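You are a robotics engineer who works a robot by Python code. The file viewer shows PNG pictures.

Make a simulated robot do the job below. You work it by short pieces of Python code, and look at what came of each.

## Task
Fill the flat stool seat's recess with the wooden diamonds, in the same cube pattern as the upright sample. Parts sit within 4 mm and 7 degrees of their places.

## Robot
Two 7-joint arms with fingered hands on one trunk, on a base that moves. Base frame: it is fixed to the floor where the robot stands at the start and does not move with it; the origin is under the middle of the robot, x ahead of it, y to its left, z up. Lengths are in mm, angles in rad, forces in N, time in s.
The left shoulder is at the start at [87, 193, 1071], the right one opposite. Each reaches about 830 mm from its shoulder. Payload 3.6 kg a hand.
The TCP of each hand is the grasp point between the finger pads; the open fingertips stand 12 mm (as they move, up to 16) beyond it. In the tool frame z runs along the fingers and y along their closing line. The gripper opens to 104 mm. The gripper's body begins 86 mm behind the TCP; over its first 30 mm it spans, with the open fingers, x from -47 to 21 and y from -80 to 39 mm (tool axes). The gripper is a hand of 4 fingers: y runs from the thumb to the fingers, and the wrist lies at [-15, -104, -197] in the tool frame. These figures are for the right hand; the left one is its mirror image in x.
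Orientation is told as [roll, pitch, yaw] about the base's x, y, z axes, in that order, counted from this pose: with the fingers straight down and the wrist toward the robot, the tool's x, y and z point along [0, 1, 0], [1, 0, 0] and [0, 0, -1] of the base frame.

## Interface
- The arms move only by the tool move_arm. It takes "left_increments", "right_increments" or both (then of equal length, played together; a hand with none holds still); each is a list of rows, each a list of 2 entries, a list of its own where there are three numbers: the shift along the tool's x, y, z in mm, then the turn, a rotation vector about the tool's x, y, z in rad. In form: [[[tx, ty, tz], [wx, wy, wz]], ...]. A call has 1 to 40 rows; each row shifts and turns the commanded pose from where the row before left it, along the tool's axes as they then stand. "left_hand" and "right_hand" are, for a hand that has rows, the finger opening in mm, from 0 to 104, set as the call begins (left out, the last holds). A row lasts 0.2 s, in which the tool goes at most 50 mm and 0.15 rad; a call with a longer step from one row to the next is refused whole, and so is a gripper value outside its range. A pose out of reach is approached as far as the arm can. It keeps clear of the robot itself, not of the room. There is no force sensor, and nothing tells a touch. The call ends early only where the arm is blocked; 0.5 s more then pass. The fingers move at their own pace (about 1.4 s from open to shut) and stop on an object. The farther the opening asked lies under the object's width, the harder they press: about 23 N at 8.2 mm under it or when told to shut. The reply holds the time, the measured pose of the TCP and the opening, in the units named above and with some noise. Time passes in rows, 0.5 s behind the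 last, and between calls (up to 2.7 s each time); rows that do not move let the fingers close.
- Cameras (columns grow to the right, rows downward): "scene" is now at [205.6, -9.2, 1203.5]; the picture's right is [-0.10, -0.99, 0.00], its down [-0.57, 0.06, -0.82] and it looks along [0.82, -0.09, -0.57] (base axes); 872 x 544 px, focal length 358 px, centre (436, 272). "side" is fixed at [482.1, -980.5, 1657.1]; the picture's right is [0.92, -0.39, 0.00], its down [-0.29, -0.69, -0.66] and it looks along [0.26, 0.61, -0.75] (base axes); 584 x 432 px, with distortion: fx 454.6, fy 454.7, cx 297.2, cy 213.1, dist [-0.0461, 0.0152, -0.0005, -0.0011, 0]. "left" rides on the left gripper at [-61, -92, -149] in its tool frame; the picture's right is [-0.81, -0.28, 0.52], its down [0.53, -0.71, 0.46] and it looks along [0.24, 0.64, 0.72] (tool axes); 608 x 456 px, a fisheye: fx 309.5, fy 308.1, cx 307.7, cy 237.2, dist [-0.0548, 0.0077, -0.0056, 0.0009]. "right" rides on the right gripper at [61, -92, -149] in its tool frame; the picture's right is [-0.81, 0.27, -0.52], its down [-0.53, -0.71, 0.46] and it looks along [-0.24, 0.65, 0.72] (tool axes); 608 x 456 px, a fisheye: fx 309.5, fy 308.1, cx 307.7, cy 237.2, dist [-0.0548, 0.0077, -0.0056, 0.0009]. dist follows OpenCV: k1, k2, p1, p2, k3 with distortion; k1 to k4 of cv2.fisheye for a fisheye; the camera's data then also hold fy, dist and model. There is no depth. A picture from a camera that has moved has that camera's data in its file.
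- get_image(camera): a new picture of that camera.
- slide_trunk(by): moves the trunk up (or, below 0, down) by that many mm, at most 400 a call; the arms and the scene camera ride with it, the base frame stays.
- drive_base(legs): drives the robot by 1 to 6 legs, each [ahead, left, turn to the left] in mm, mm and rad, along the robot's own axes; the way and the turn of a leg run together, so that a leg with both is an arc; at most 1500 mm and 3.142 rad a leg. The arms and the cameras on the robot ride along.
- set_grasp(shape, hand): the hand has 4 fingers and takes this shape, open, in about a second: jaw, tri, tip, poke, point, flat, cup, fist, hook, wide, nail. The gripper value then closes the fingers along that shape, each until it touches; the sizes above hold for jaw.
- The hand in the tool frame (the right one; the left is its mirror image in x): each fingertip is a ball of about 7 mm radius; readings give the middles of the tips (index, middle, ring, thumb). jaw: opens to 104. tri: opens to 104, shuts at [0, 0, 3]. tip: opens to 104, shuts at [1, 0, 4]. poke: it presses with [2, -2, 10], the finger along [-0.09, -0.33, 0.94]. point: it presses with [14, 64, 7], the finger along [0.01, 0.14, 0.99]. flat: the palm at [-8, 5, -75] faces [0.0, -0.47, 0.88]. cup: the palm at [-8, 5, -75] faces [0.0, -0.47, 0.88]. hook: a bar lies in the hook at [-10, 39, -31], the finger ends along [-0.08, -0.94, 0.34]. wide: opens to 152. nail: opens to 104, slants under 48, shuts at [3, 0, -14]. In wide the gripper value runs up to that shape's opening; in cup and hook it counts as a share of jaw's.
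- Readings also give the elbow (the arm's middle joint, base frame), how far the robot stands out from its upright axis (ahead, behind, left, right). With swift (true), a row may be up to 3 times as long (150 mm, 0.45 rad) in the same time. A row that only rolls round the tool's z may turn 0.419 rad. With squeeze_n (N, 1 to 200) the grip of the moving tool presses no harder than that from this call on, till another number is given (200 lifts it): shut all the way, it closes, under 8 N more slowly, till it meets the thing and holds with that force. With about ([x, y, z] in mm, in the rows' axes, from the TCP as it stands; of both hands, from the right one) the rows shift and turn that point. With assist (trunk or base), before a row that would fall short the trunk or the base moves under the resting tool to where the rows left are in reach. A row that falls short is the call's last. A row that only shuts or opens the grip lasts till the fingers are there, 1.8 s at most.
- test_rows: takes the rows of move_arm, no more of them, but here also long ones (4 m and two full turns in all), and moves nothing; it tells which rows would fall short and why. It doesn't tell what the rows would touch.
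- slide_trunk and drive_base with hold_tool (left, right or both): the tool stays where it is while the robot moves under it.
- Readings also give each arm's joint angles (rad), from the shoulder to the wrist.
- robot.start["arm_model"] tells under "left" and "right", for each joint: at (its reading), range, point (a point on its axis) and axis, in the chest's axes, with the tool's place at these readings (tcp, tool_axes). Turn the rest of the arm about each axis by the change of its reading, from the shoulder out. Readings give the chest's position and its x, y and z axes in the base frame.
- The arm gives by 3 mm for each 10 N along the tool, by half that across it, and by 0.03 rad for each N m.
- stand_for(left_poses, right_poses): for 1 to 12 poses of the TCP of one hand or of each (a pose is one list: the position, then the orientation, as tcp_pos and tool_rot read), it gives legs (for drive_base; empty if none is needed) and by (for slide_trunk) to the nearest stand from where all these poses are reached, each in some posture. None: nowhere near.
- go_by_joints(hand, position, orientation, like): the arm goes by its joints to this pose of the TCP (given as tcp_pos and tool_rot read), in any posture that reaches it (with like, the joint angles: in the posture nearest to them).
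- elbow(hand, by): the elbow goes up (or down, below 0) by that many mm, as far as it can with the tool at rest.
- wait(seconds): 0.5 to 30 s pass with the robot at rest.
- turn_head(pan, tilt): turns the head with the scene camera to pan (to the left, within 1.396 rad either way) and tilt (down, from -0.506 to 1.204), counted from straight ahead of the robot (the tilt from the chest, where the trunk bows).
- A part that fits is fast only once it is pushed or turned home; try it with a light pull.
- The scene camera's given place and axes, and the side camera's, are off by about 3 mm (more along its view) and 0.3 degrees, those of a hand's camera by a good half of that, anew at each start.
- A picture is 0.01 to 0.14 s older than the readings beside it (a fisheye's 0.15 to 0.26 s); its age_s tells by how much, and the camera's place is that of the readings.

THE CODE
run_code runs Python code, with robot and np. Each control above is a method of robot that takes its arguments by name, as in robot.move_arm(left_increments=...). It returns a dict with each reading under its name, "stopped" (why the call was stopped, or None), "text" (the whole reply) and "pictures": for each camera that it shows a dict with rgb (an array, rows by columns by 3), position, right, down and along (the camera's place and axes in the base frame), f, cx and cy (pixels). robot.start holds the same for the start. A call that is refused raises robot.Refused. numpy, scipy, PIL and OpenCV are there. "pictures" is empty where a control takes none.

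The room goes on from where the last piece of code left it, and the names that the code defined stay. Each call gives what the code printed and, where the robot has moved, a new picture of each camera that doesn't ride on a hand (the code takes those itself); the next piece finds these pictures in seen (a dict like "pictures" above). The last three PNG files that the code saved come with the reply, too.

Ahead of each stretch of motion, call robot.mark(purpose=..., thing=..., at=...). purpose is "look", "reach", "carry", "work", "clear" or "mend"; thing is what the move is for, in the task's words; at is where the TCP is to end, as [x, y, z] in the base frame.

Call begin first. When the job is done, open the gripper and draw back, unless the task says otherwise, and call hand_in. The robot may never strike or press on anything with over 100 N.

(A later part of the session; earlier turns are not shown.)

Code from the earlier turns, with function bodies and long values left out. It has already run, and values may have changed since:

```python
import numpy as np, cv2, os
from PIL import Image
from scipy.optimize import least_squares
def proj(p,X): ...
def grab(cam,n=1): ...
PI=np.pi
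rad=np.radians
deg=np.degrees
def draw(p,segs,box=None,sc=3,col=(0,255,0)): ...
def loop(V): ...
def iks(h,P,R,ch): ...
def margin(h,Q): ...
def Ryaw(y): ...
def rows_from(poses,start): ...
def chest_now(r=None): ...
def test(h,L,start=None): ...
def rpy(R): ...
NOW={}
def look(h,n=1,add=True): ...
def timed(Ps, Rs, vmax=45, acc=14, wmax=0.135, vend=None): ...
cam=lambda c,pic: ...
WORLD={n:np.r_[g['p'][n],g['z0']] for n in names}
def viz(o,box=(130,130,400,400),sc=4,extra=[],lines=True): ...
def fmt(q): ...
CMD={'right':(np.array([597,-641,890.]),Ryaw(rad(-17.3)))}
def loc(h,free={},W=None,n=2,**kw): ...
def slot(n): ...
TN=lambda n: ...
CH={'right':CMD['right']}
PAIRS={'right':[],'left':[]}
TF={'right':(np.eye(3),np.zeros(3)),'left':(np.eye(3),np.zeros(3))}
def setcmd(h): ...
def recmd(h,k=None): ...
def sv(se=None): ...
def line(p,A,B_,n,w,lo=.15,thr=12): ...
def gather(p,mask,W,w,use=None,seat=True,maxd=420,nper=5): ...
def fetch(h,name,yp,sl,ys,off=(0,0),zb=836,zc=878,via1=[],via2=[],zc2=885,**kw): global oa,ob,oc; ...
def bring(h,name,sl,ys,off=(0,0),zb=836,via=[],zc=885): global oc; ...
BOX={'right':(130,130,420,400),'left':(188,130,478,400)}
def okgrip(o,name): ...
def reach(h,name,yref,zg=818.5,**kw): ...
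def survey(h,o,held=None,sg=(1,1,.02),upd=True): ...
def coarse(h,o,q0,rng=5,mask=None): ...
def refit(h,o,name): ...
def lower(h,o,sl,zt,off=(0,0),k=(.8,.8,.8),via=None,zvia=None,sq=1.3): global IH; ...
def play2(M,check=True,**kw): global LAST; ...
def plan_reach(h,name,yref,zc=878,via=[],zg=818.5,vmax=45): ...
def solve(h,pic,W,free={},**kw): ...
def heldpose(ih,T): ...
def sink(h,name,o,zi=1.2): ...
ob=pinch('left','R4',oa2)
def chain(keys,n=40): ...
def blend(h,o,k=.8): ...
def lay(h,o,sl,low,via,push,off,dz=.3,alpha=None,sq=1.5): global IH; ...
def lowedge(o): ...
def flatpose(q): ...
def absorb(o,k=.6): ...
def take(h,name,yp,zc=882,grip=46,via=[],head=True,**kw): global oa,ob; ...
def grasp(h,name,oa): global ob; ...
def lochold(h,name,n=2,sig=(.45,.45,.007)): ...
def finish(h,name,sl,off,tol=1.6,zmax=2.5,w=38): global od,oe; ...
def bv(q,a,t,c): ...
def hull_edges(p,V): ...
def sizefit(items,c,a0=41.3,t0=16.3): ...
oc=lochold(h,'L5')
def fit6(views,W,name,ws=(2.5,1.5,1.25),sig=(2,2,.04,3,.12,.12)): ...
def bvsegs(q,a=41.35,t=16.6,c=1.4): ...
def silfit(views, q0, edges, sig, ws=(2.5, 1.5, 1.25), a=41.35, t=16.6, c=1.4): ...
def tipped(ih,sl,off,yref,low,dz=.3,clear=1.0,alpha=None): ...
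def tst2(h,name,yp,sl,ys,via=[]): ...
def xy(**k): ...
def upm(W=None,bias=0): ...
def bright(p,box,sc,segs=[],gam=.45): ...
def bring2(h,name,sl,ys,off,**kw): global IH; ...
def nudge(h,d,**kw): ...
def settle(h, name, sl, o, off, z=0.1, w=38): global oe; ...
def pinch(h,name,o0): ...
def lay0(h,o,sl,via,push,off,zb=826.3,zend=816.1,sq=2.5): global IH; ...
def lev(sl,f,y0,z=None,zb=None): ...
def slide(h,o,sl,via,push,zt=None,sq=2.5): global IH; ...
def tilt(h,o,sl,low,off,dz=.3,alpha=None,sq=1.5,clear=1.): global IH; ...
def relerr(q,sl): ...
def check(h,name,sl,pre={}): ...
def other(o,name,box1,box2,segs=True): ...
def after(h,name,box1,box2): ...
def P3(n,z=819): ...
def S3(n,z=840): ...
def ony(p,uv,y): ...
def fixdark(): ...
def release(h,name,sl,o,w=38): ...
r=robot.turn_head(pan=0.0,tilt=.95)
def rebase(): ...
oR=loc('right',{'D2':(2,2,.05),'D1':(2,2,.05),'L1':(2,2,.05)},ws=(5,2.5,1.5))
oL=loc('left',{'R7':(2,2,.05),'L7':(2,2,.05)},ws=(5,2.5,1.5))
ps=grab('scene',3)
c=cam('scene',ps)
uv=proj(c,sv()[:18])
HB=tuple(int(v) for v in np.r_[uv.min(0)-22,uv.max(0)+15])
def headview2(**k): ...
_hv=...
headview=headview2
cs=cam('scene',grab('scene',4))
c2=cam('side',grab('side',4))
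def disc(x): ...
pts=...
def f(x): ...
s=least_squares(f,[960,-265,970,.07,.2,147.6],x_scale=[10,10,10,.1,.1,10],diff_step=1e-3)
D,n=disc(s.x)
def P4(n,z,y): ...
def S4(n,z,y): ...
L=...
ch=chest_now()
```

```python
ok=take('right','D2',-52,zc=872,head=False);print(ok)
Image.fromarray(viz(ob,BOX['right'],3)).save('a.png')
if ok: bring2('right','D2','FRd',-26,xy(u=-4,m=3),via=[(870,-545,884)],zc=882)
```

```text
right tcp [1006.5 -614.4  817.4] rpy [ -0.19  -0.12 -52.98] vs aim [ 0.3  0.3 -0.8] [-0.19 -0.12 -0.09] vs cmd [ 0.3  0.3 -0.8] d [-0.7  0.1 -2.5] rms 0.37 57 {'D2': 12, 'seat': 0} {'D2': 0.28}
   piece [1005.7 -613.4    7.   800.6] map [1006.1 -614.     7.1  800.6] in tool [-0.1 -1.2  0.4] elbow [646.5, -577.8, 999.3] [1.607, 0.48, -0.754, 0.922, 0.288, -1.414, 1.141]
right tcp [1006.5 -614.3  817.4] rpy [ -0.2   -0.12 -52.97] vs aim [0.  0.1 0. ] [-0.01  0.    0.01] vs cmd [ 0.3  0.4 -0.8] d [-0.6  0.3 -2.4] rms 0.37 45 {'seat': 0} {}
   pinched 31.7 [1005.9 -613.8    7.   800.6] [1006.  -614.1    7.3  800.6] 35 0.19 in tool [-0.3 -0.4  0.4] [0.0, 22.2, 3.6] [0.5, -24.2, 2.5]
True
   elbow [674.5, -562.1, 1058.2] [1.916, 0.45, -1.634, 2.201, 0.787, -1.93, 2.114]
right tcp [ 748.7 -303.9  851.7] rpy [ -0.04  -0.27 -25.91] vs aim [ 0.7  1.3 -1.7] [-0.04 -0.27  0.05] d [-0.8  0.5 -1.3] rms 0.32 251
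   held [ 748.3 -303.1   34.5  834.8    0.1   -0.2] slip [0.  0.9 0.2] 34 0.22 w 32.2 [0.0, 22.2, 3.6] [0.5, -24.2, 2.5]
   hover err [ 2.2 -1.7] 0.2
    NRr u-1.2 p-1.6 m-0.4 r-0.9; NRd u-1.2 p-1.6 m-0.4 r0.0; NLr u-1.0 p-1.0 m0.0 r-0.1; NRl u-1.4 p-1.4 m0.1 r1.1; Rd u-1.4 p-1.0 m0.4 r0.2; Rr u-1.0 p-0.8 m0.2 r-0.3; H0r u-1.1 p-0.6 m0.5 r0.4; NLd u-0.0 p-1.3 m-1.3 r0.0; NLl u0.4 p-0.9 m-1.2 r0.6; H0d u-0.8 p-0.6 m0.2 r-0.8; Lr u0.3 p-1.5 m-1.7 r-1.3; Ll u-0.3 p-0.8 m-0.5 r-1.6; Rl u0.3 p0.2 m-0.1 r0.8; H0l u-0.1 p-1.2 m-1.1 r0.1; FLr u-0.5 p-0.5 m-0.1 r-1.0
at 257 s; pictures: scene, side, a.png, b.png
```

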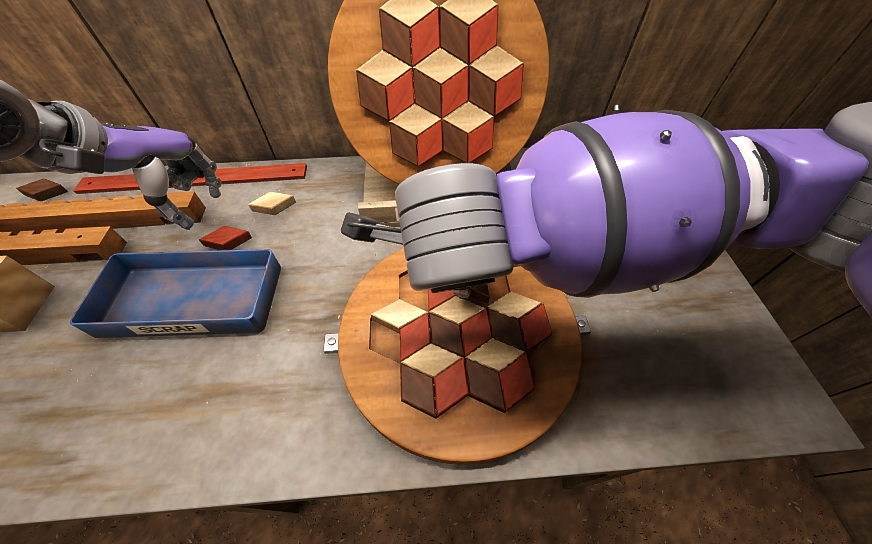

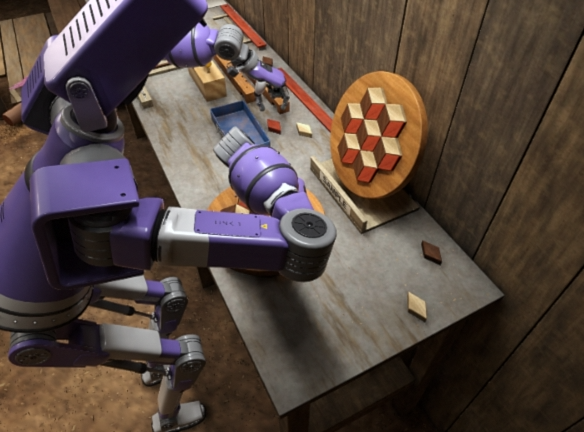

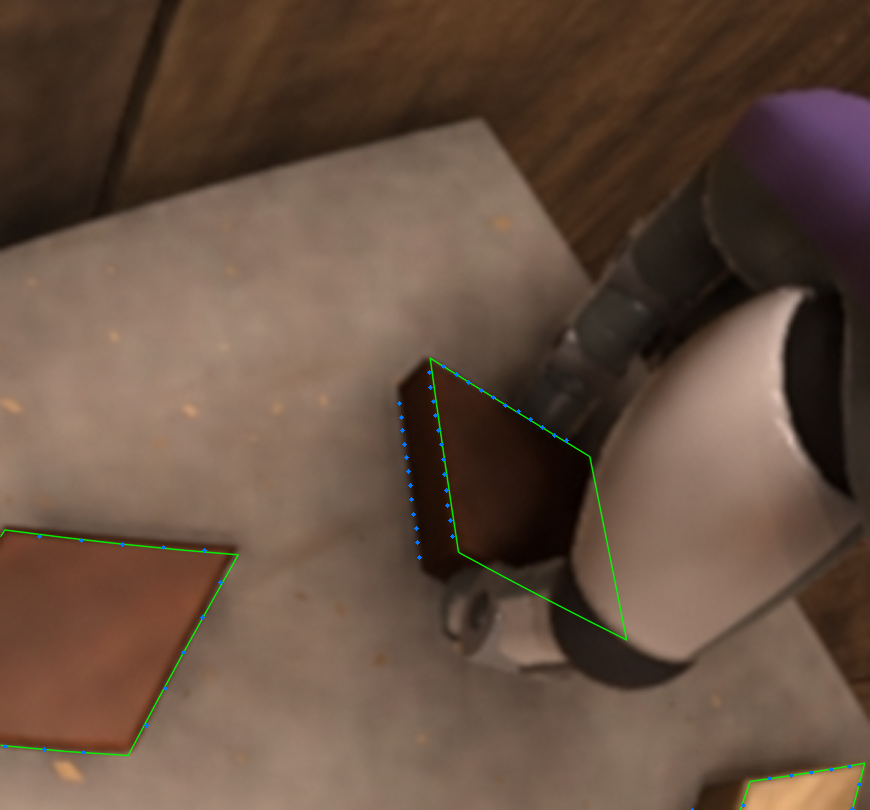

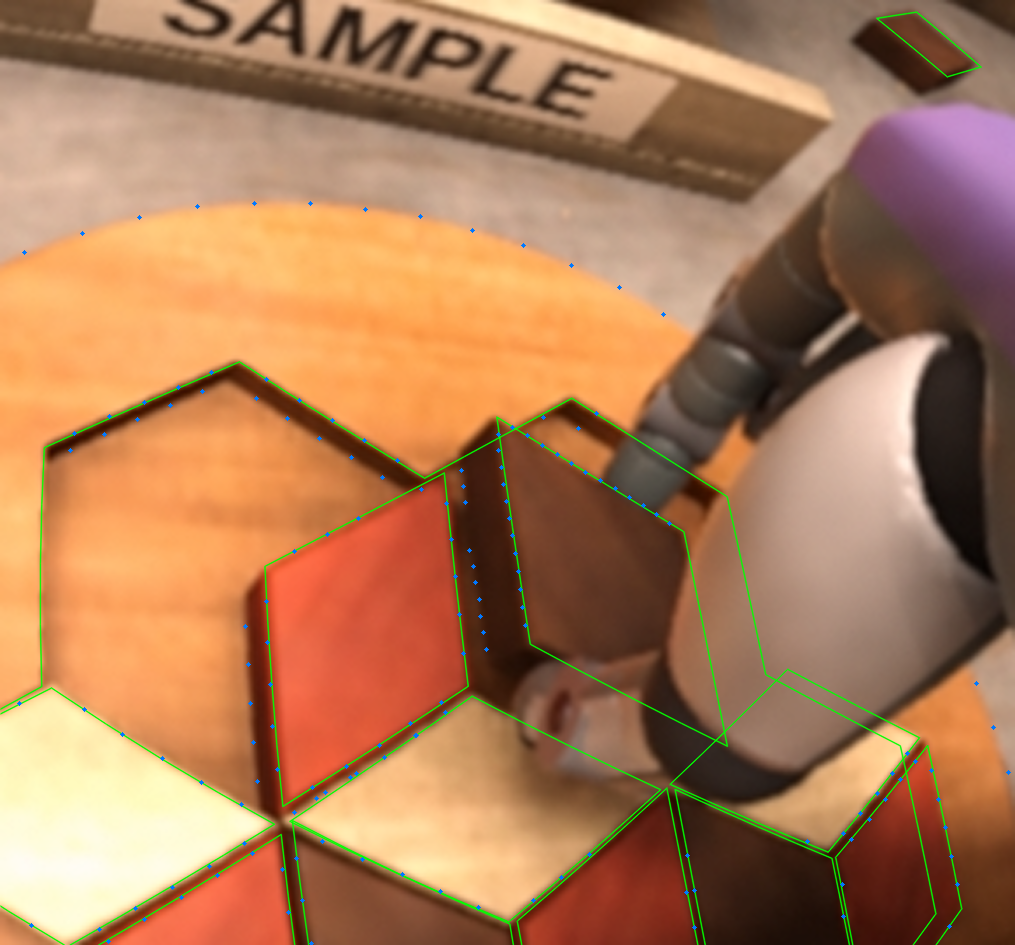

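```python
off=xy(u=-.6,m=-.6)
lay('right',oc,'FRd','index',via=xy(u=-2.5,m=3.3),push=xy(u=-.5,m=-1.3),off=off,dz=.8)
od=check('right','D2','FRd')
```

```text
tilt 17.5 low finger at 819.9
right tcp [ 750.6 -306.5  837.7] rpy [ -0.11  17.52 -25.89] vs aim [-0.1 -1.1 -0.3] [0.03 0.02 0.27] d [-0.6  1.  -0.6] rms 0.37 268
   held [ 750.5 -305.5   34.3  821.     7.8   15.8] slip [ 0.4  0.1 -0.3] 26 0.26 w 31.8 [-0.1, 24.0, 4.4] [0.5, -24.2, 2.5]
   held u-4.4 p1.4 m5.8 r-0.0 | lands u-1.5 p-1.5 m0.0 r-0.0 corners [ 0.6  0.7 11.2 11.3]
    NRr u-1.2 p-1.8 m-0.6 r-0.9; NRd u-1.2 p-1.6 m-0.4 r0.0; NLr u-1.0 p-1.0 m0.0 r-0.1; NRl u-1.3 p-1.4 m-0.1 r1.0; Rd u-1.2 p-0.5 m0.7 r-0.1; Rr u-1.3 p-0.8 m0.5 r-0.5; H0r u-1.0 p-0.4 m0.6 r1.1; NLd u-0.0 p-1.3 m-1.3 r0.0; NLl u0.2 p-1.0 m-1.2 r0.5; H0d u-0.8 p-0.6 m0.2 r-0.8; Lr u0.5 p-1.3 m-1.7 r-1.7; Ll u-0.3 p-0.6 m-0.3 r-1.5; Rl u-0.2 p-0.2 m-0.1 r1.1; H0l u0.1 p-1.4 m-1.5 r0.2; FLr u-0.5 p-0.6 m-0.1 r-1.0
at 260 s; pictures: scene, side, b.png, c.png
```

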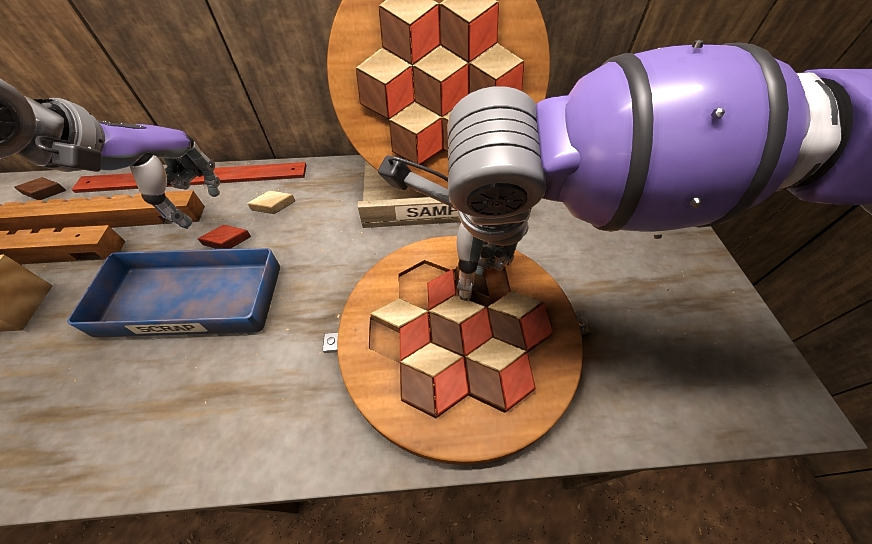

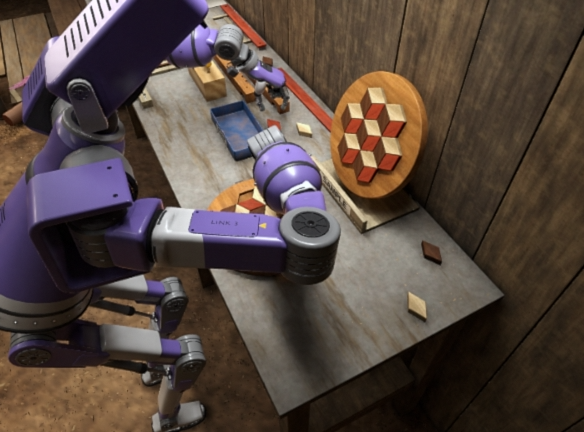

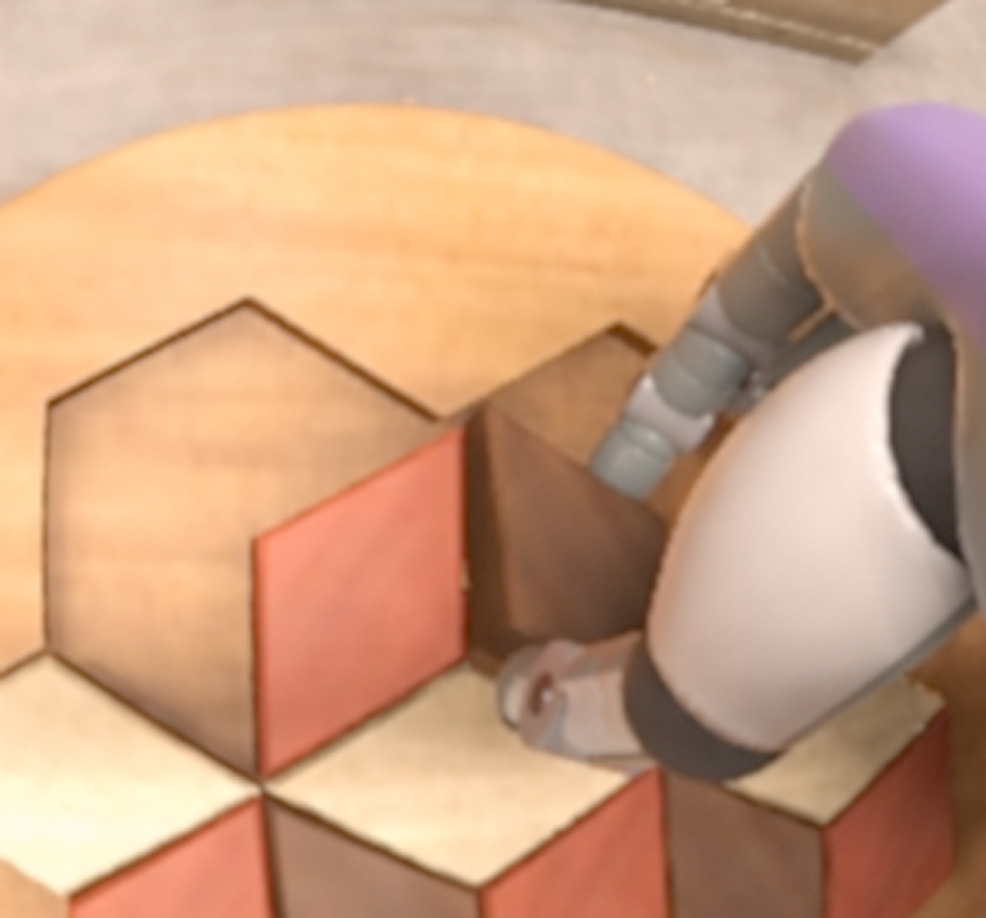

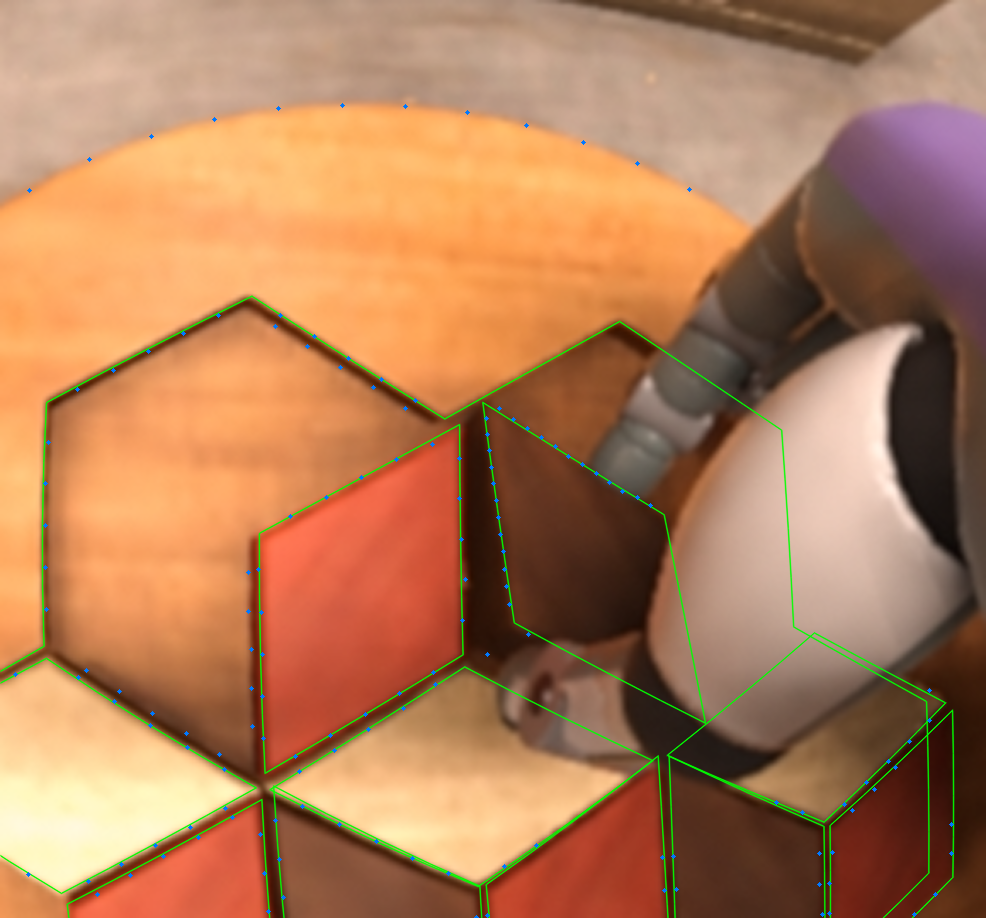

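```python
nudge('right',np.r_[xy(u=.9,m=-.3),-.3])
oe=release('right','D2','FRd',od,38)
ps=grab('scene',4);Image.fromarray(bright(ps,(415,240,535,340),8,gam=.6)).save('a.png')
```

```text
right tcp [ 750.6 -305.5  836.6] rpy [ -0.13  17.5  -25.93] vs aim [-0.2  0.1 -0.8] [-0.02 -0.02 -0.04] vs cmd [ 0.1 -0.3 -1.7] d [-0.2  1.1 -0.3] rms 0.31 244 {'seat': 69} {}
   released D2 FRd u-3.2 p-1.7 m1.5 r-0.5 24 0.32 36.9 [0.0, 25.6, 3.7] [0.4, -27.2, 3.2]
at 261 s; pictures: scene, side, b.png, c.png, a.png
```

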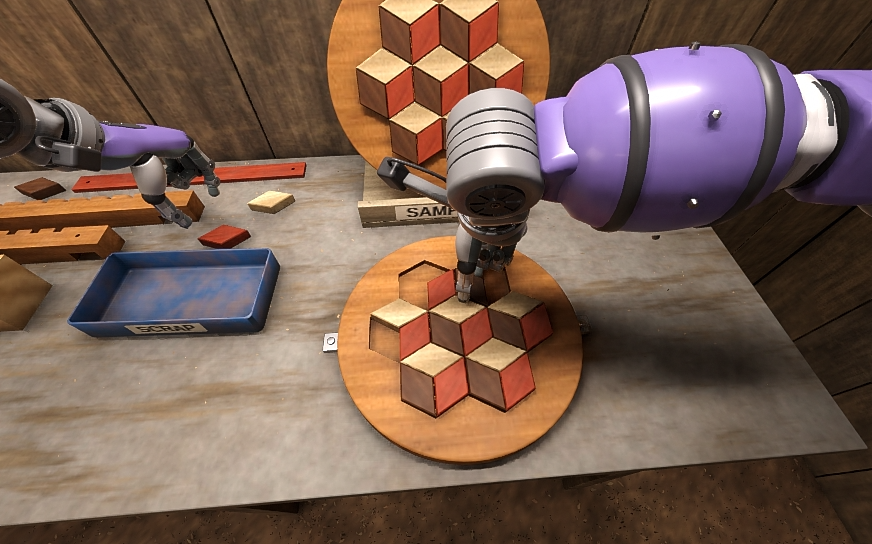

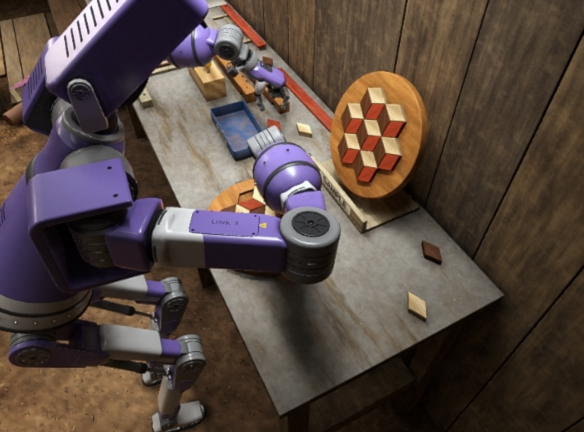

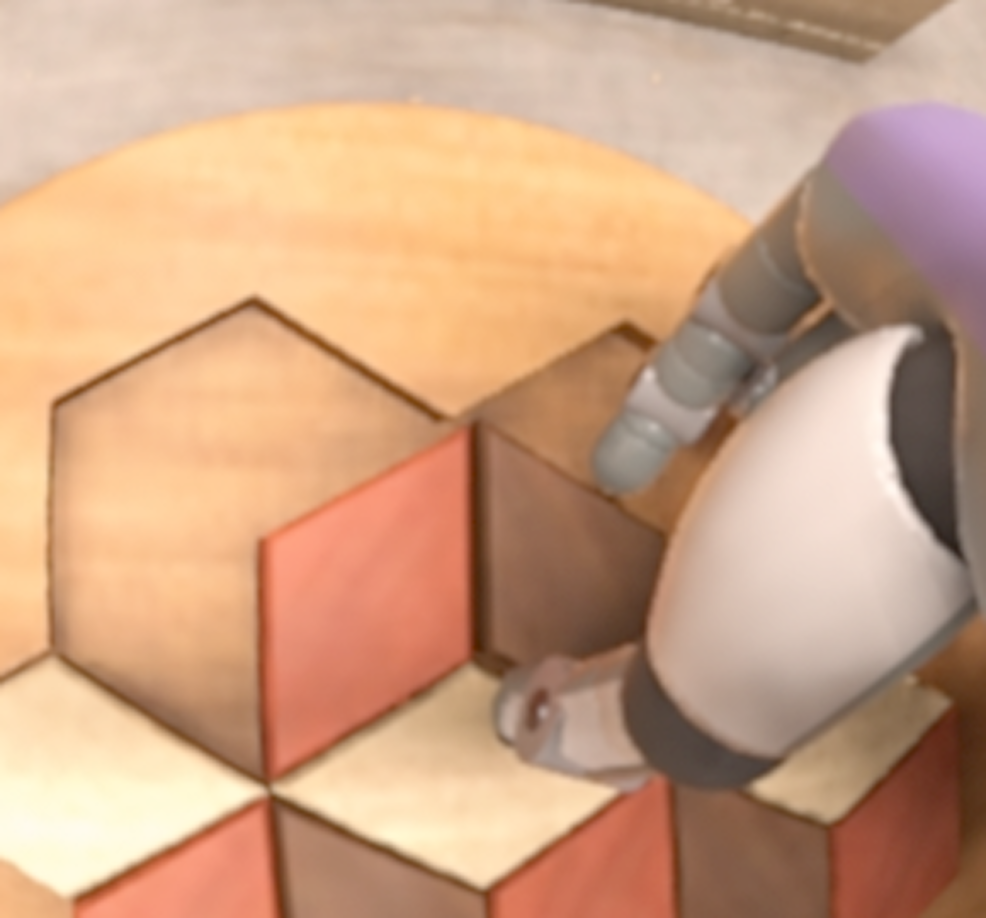

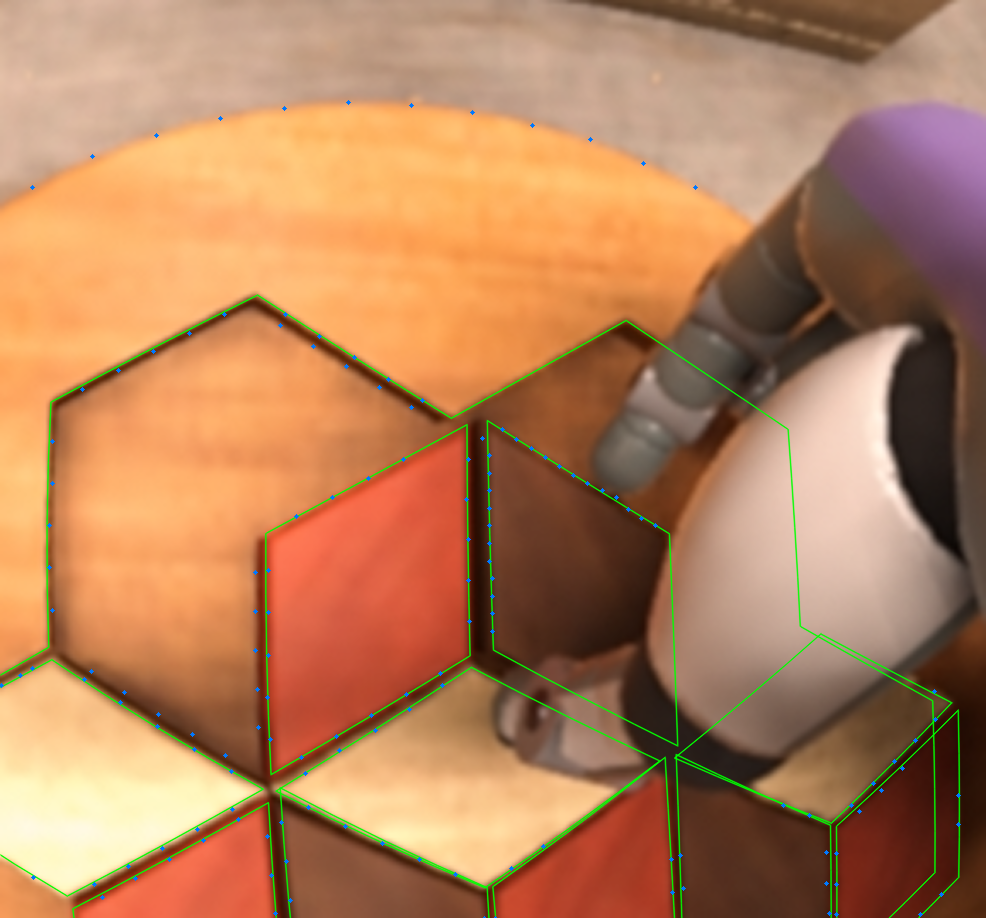

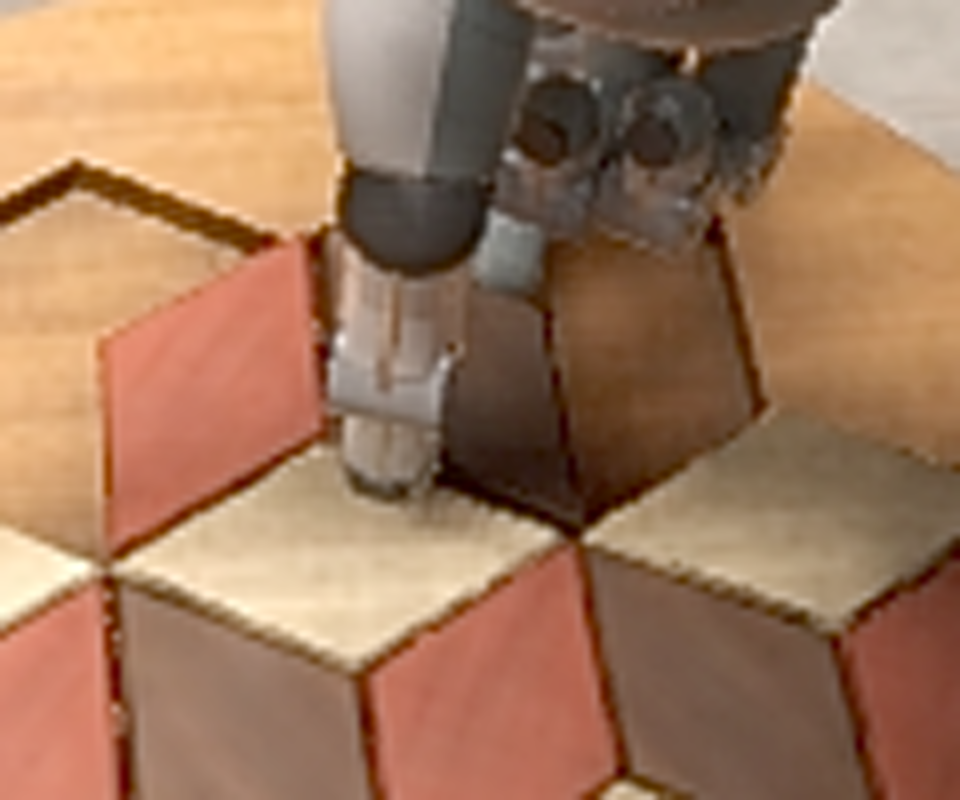

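```python
ok=take('right','D1',34,zc=880,via=[(860,-480,884)]);print(ok)
print(upm(bias=.4))
Image.fromarray(viz(ob,BOX['right'],3)).save('b.png')
```

```text
right tcp [1018.5 -520.4  819.3] rpy [-0.12 -0.17 34.09] vs aim [ 1.  -0.7  1.1] [-0.12 -0.17 -0.05] vs cmd [ 1.  -0.7  1.1] d [-0.   0.1  0.2] rms 0.28 13 {'D1': 13, 'seat': 0} {'D1': 0.28}
   piece [1017.2 -521.2   95.3  800.6] map [1016.9 -519.8   94.1  800.6] in tool [ 0.1 -1.5  2.3] elbow [654.2, -601.1, 1058.1] [1.869, 0.59, -1.396, 0.73, 1.765, -0.876, -0.616]
   head: NRr [-0.3 -1.5] -0.9 (20,0.25); NRd [-2.2 -1.2] -1.3 (15,0.34); NLr [-0.6 -1. ] -0.2 (25,0.39); NRl [-0.3 -1. ] 1.1 (20,0.10); Rd [ 1.2 -0.7] -0.7 (15,0.29); Rr [ 0.1 -1.6] -0.4 (20,0.22); H0r [ 0.4 -0.7] 1.6 (17,0.40); NLd [-1.6  0.5] 0.5 (18,0.39); NLl [-0.9  0.2] 0.6 (20,0.10); H0d [ 0.1 -1. ] -0.9 (20,0.34); Lr [-1.2 -0. ] -2.0 (23,0.49); Ll [-0.5  0. ] -1.7 (25,0.09); Rl [-0.3 -0.3] 2.0 (20,0.14); H0l [-1.  -0.1] -0.3 (20,0.10); FLr [-0.3 -0.3] -2.4 (20,0.26); FRd [ 0.3 -3.1] 0.1 (23,0.32)
right tcp [1018.5 -521.   819.4] rpy [-0.13 -0.17 34.06] vs aim [-0.1 -0.6  0. ] [-0.01 -0.   -0.02] vs cmd [ 0.9 -1.3  1.2] d [0. 0. 0.] rms 9 0 {'seat': 0} {}
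   pinched 34.7 [1017.8 -520.7   95.3  800.6] [1018.5 -520.1   95.4  800.6] 38 0.25 in tool [0.7 0.5 2.3] [-0.1, 23.7, 3.8] [-0.6, -24.2, 2.4]
True
NRr u-1.4 p-1.4 m0.1 r-0.9; NRd u-1.0 p-2.8 m-1.8 r-1.3; NLr u-0.9 p-1.4 m-0.5 r-0.2; NRl u-0.9 p-1.2 m-0.2 r1.1; Rd u-0.8 p0.3 m1.1 r-0.7; Rr u-1.6 p-1.1 m0.5 r-0.4; H0r u-0.7 p-0.4 m0.3 r1.6; NLd u0.7 p-1.4 m-2.0 r0.5; NLl u0.3 p-1.0 m-1.3 r0.6; H0d u-0.9 p-0.8 m0.1 r-0.9; Lr u0.1 p-1.3 m-1.4 r-2.0; Ll u0.1 p-0.7 m-0.8 r-1.7; Rl u-0.2 p-0.7 m-0.5 r2.0; H0l u0.0 p-1.2 m-1.3 r-0.3; FLr u-0.3 p-0.7 m-0.5 r-2.4; FRd u-3.1 p-1.9 m1.3 r0.1
at 266 s; pictures: scene, side, a.png, b.png
```

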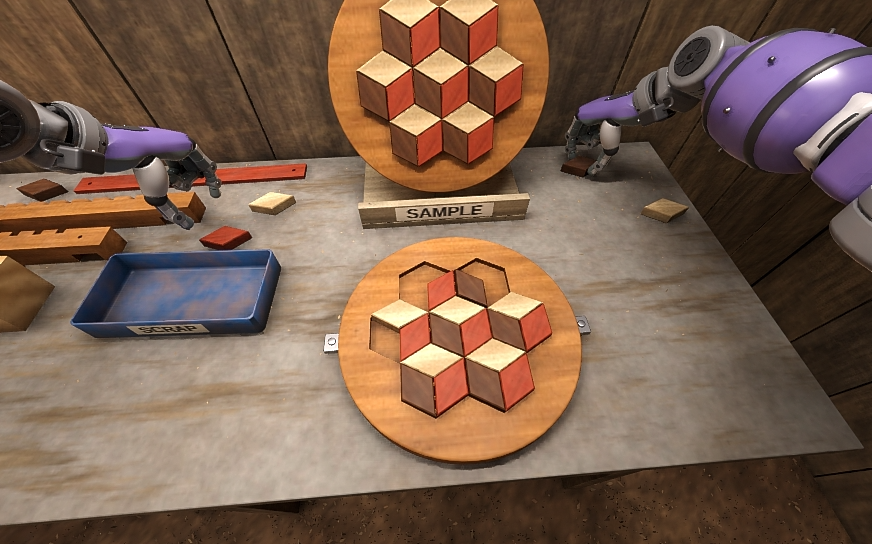

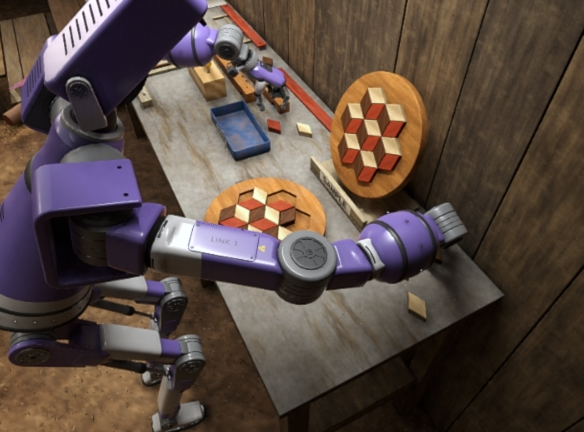

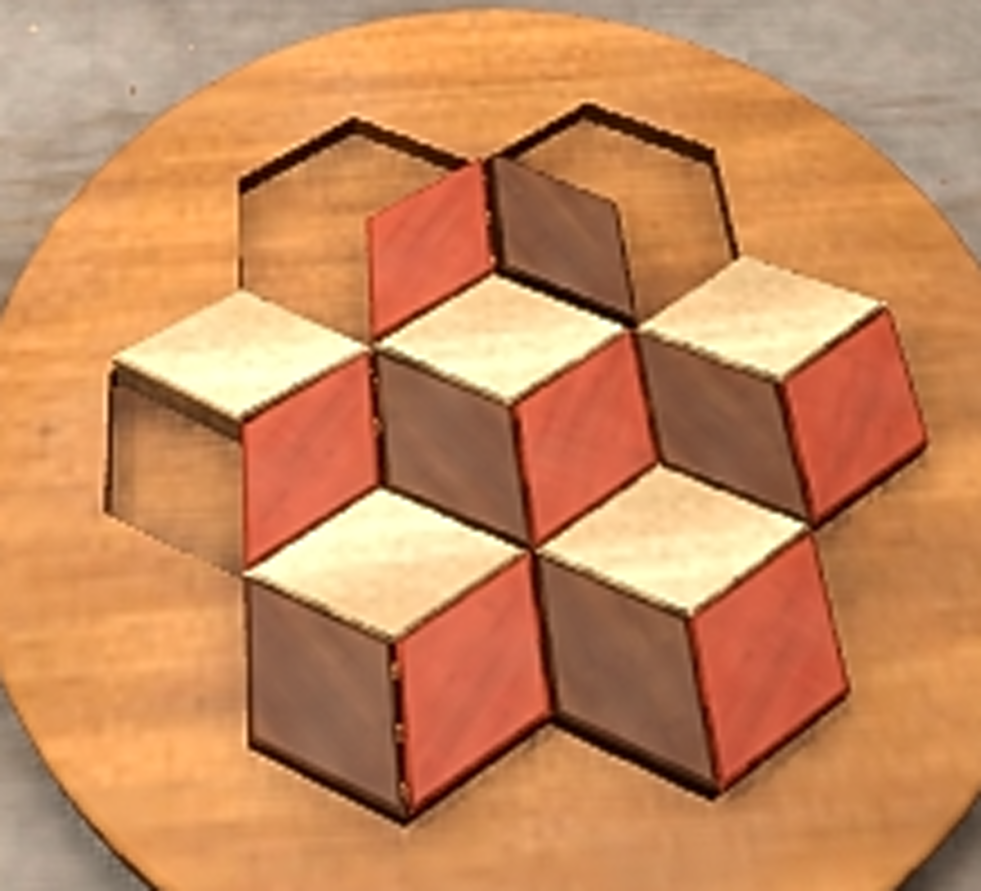

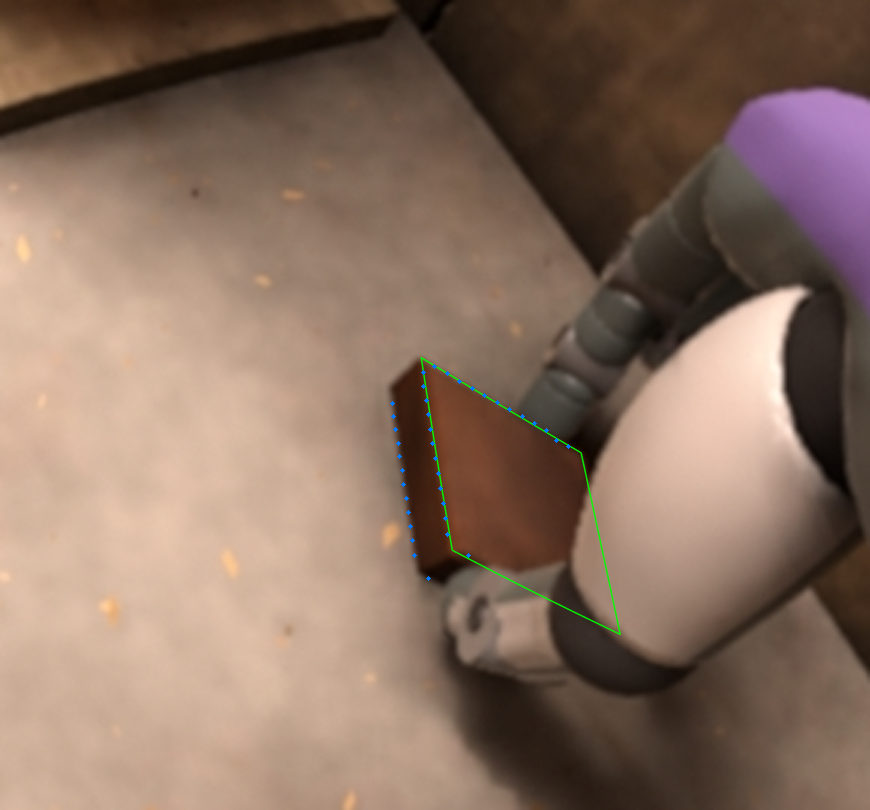

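```python
fixdark()
bring2('right','D1','Ld',-26,xy(u=3.8,m=-3.8),via=[(850,-480,884)],zc=882)
```

```text
elbow [696.1, -414.3, 1123.5] [2.147, -0.031, -1.827, 2.084, 1.131, -1.885, 2.576]
right tcp [ 674.1 -193.9  855.4] rpy [ -0.     0.09 -26.78] vs aim [2.4 0.1 0.2] [-0.    0.09  0.22] d [-0.8  0.1 -0.4] rms 0.29 189
   held [ 674.8 -193.2   34.6  836.7    0.2    0.2] slip [-0.1  0.3  0.1] 33 0.19 w 34.7 [-0.1, 23.7, 3.8] [-0.6, -24.2, 2.4]
   hover err [-0.2  4.1] 0.3
    NRr u-1.4 p-1.0 m0.4 r-0.9; NRd u-1.3 p-1.5 m-0.2 r0.1; NLr u-1.3 p-1.4 m-0.1 r-0.8; NRl u-1.2 p-1.1 m0.1 r1.0; Rd u-1.3 p-1.3 m-0.0 r0.0; Rr u-1.6 p-0.8 m0.8 r-0.4; H0r u-0.8 p-0.1 m0.7 r1.6; NLd u-0.1 p-0.9 m-0.8 r0.1; NLl u-0.0 p-1.0 m-1.0 r0.5; H0d u-1.0 p-0.5 m0.5 r-0.9; Lr u0.0 p-1.0 m-1.1 r-2.0; Ll u-0.1 p-0.7 m-0.6 r-1.7; Rl u-0.2 p-0.4 m-0.2 r2.0; H0l u0.0 p-0.9 m-0.9 r-0.3; FLr u-0.3 p-0.4 m-0.1 r-2.4; FRd u-3.2 p-1.5 m1.6 r0.1
at 271 s; pictures: scene, side, b.png
```

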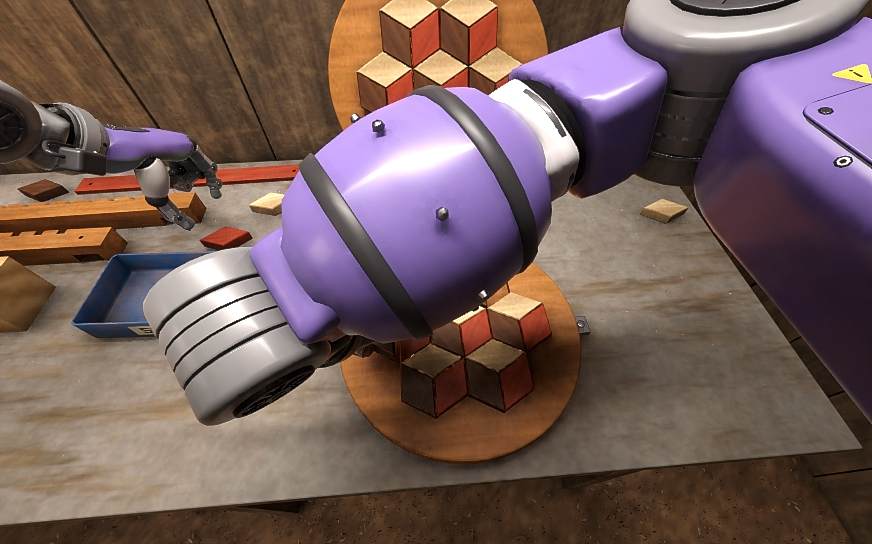

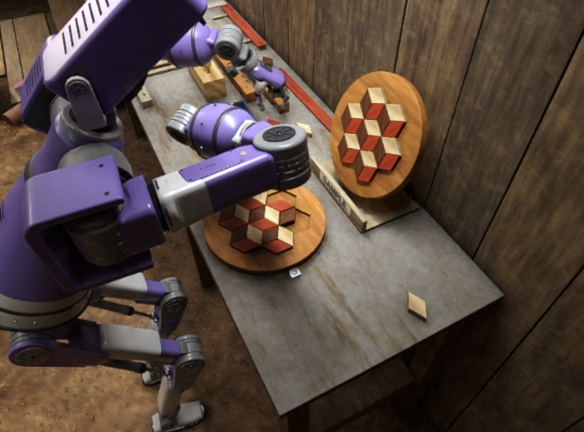

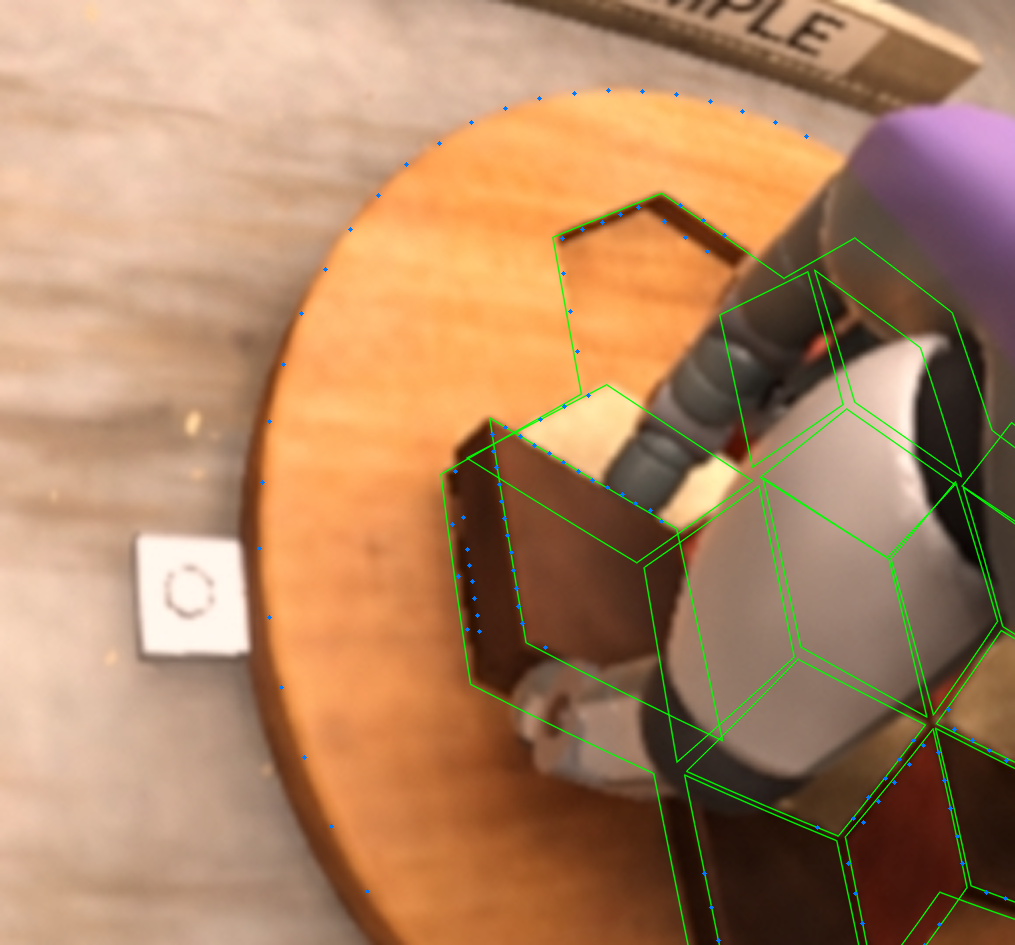

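```python
h='right';IH=oc['ih'];y0=rpy(oc['tool'][1])[2];off=xy(u=-.6,m=.5)
for dz in(3.5,4.2,5):
    Pt,Rt,a,zl=tipped(IH,'Ld',off,y0,'thumb',dz,.8);print(dz,round(deg(a),1),round(zl,1),np.round(Pt,1))
Pt,Rt,a,zl=tipped(IH,'Ld',off,y0,'thumb',4.5,.8)
ps=timed(*chain([oc['tool'],lev('Ld',off,y0,845.2),(Pt,Rt)]),vmax=5,wmax=.085)
t=robot.test_rows(right_increments=rows_from(ps,oc['tool']))['text'].split('\n')[0];print(t)
if 'every row' in t:
    slide(h,oc,'Ld',xy(u=3.5,m=-3.3),xy(u=-1.7,m=1.3),zt=845.3,sq=3)
    od=check(h,'D1','Ld',pre={'Ll':xy(p=-.7,m=.6),'Lr':xy(u=-1,p=-1.1)})
```

```text
3.5 9.0 824.9 [ 671.8 -197.2  840.7]
4.2 8.0 825.8 [ 672.1 -197.3  841.2]
5 6.8 826.8 [ 672.5 -197.5  841.6]
every row is in reach
right tcp [ 673.6 -199.9  845. ] rpy [  0.1   -0.13 -27.16] vs aim [-1.4 -0.2 -0.3] [ 0.1  -0.13 -0.06] d [-0.6 -0.1 -1.1] rms 0.3 178
   held [ 673.3 -198.2   34.6  826.2    0.2   -0.1] slip [-1.   1.   0.4] 26 0.47 w 32.5 [1.7, 21.7, 4.7] [0.3, -25.3, 2.6]
   held u-0.8 p-1.9 m-1.1 r0.3 | lands u-0.8 p-1.9 m-1.1 r0.3 corners [10.2 10.3 10.4 10.4]
    NRr u-1.9 p-1.2 m0.8 r-0.8; NRd u-1.2 p-1.6 m-0.5 r0.0; NLr u-1.2 p-1.3 m-0.0 r-0.8; NRl u-1.0 p-0.9 m0.2 r1.0; Rd u-1.3 p-1.3 m-0.0 r0.0; Rr u-1.6 p-0.8 m0.8 r-0.4; H0r u-0.8 p-0.1 m0.7 r1.6; NLd u0.0 p-0.9 m-0.9 r0.1; NLl u-0.1 p-0.9 m-0.8 r0.4; H0d u-1.0 p-0.5 m0.5 r-0.9; Lr u-1.0 p-1.1 m-0.1 r0.0; Ll u-1.5 p-0.7 m0.8 r-0.4; Rl u-0.2 p-0.4 m-0.2 r2.0; H0l u0.0 p-0.9 m-0.9 r-0.3; FLr u-0.3 p-0.4 m-0.1 r-2.4; FRd u-3.2 p-1.5 m1.6 r0.1
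at 272 s; pictures: scene, side, b.png, c.png
```

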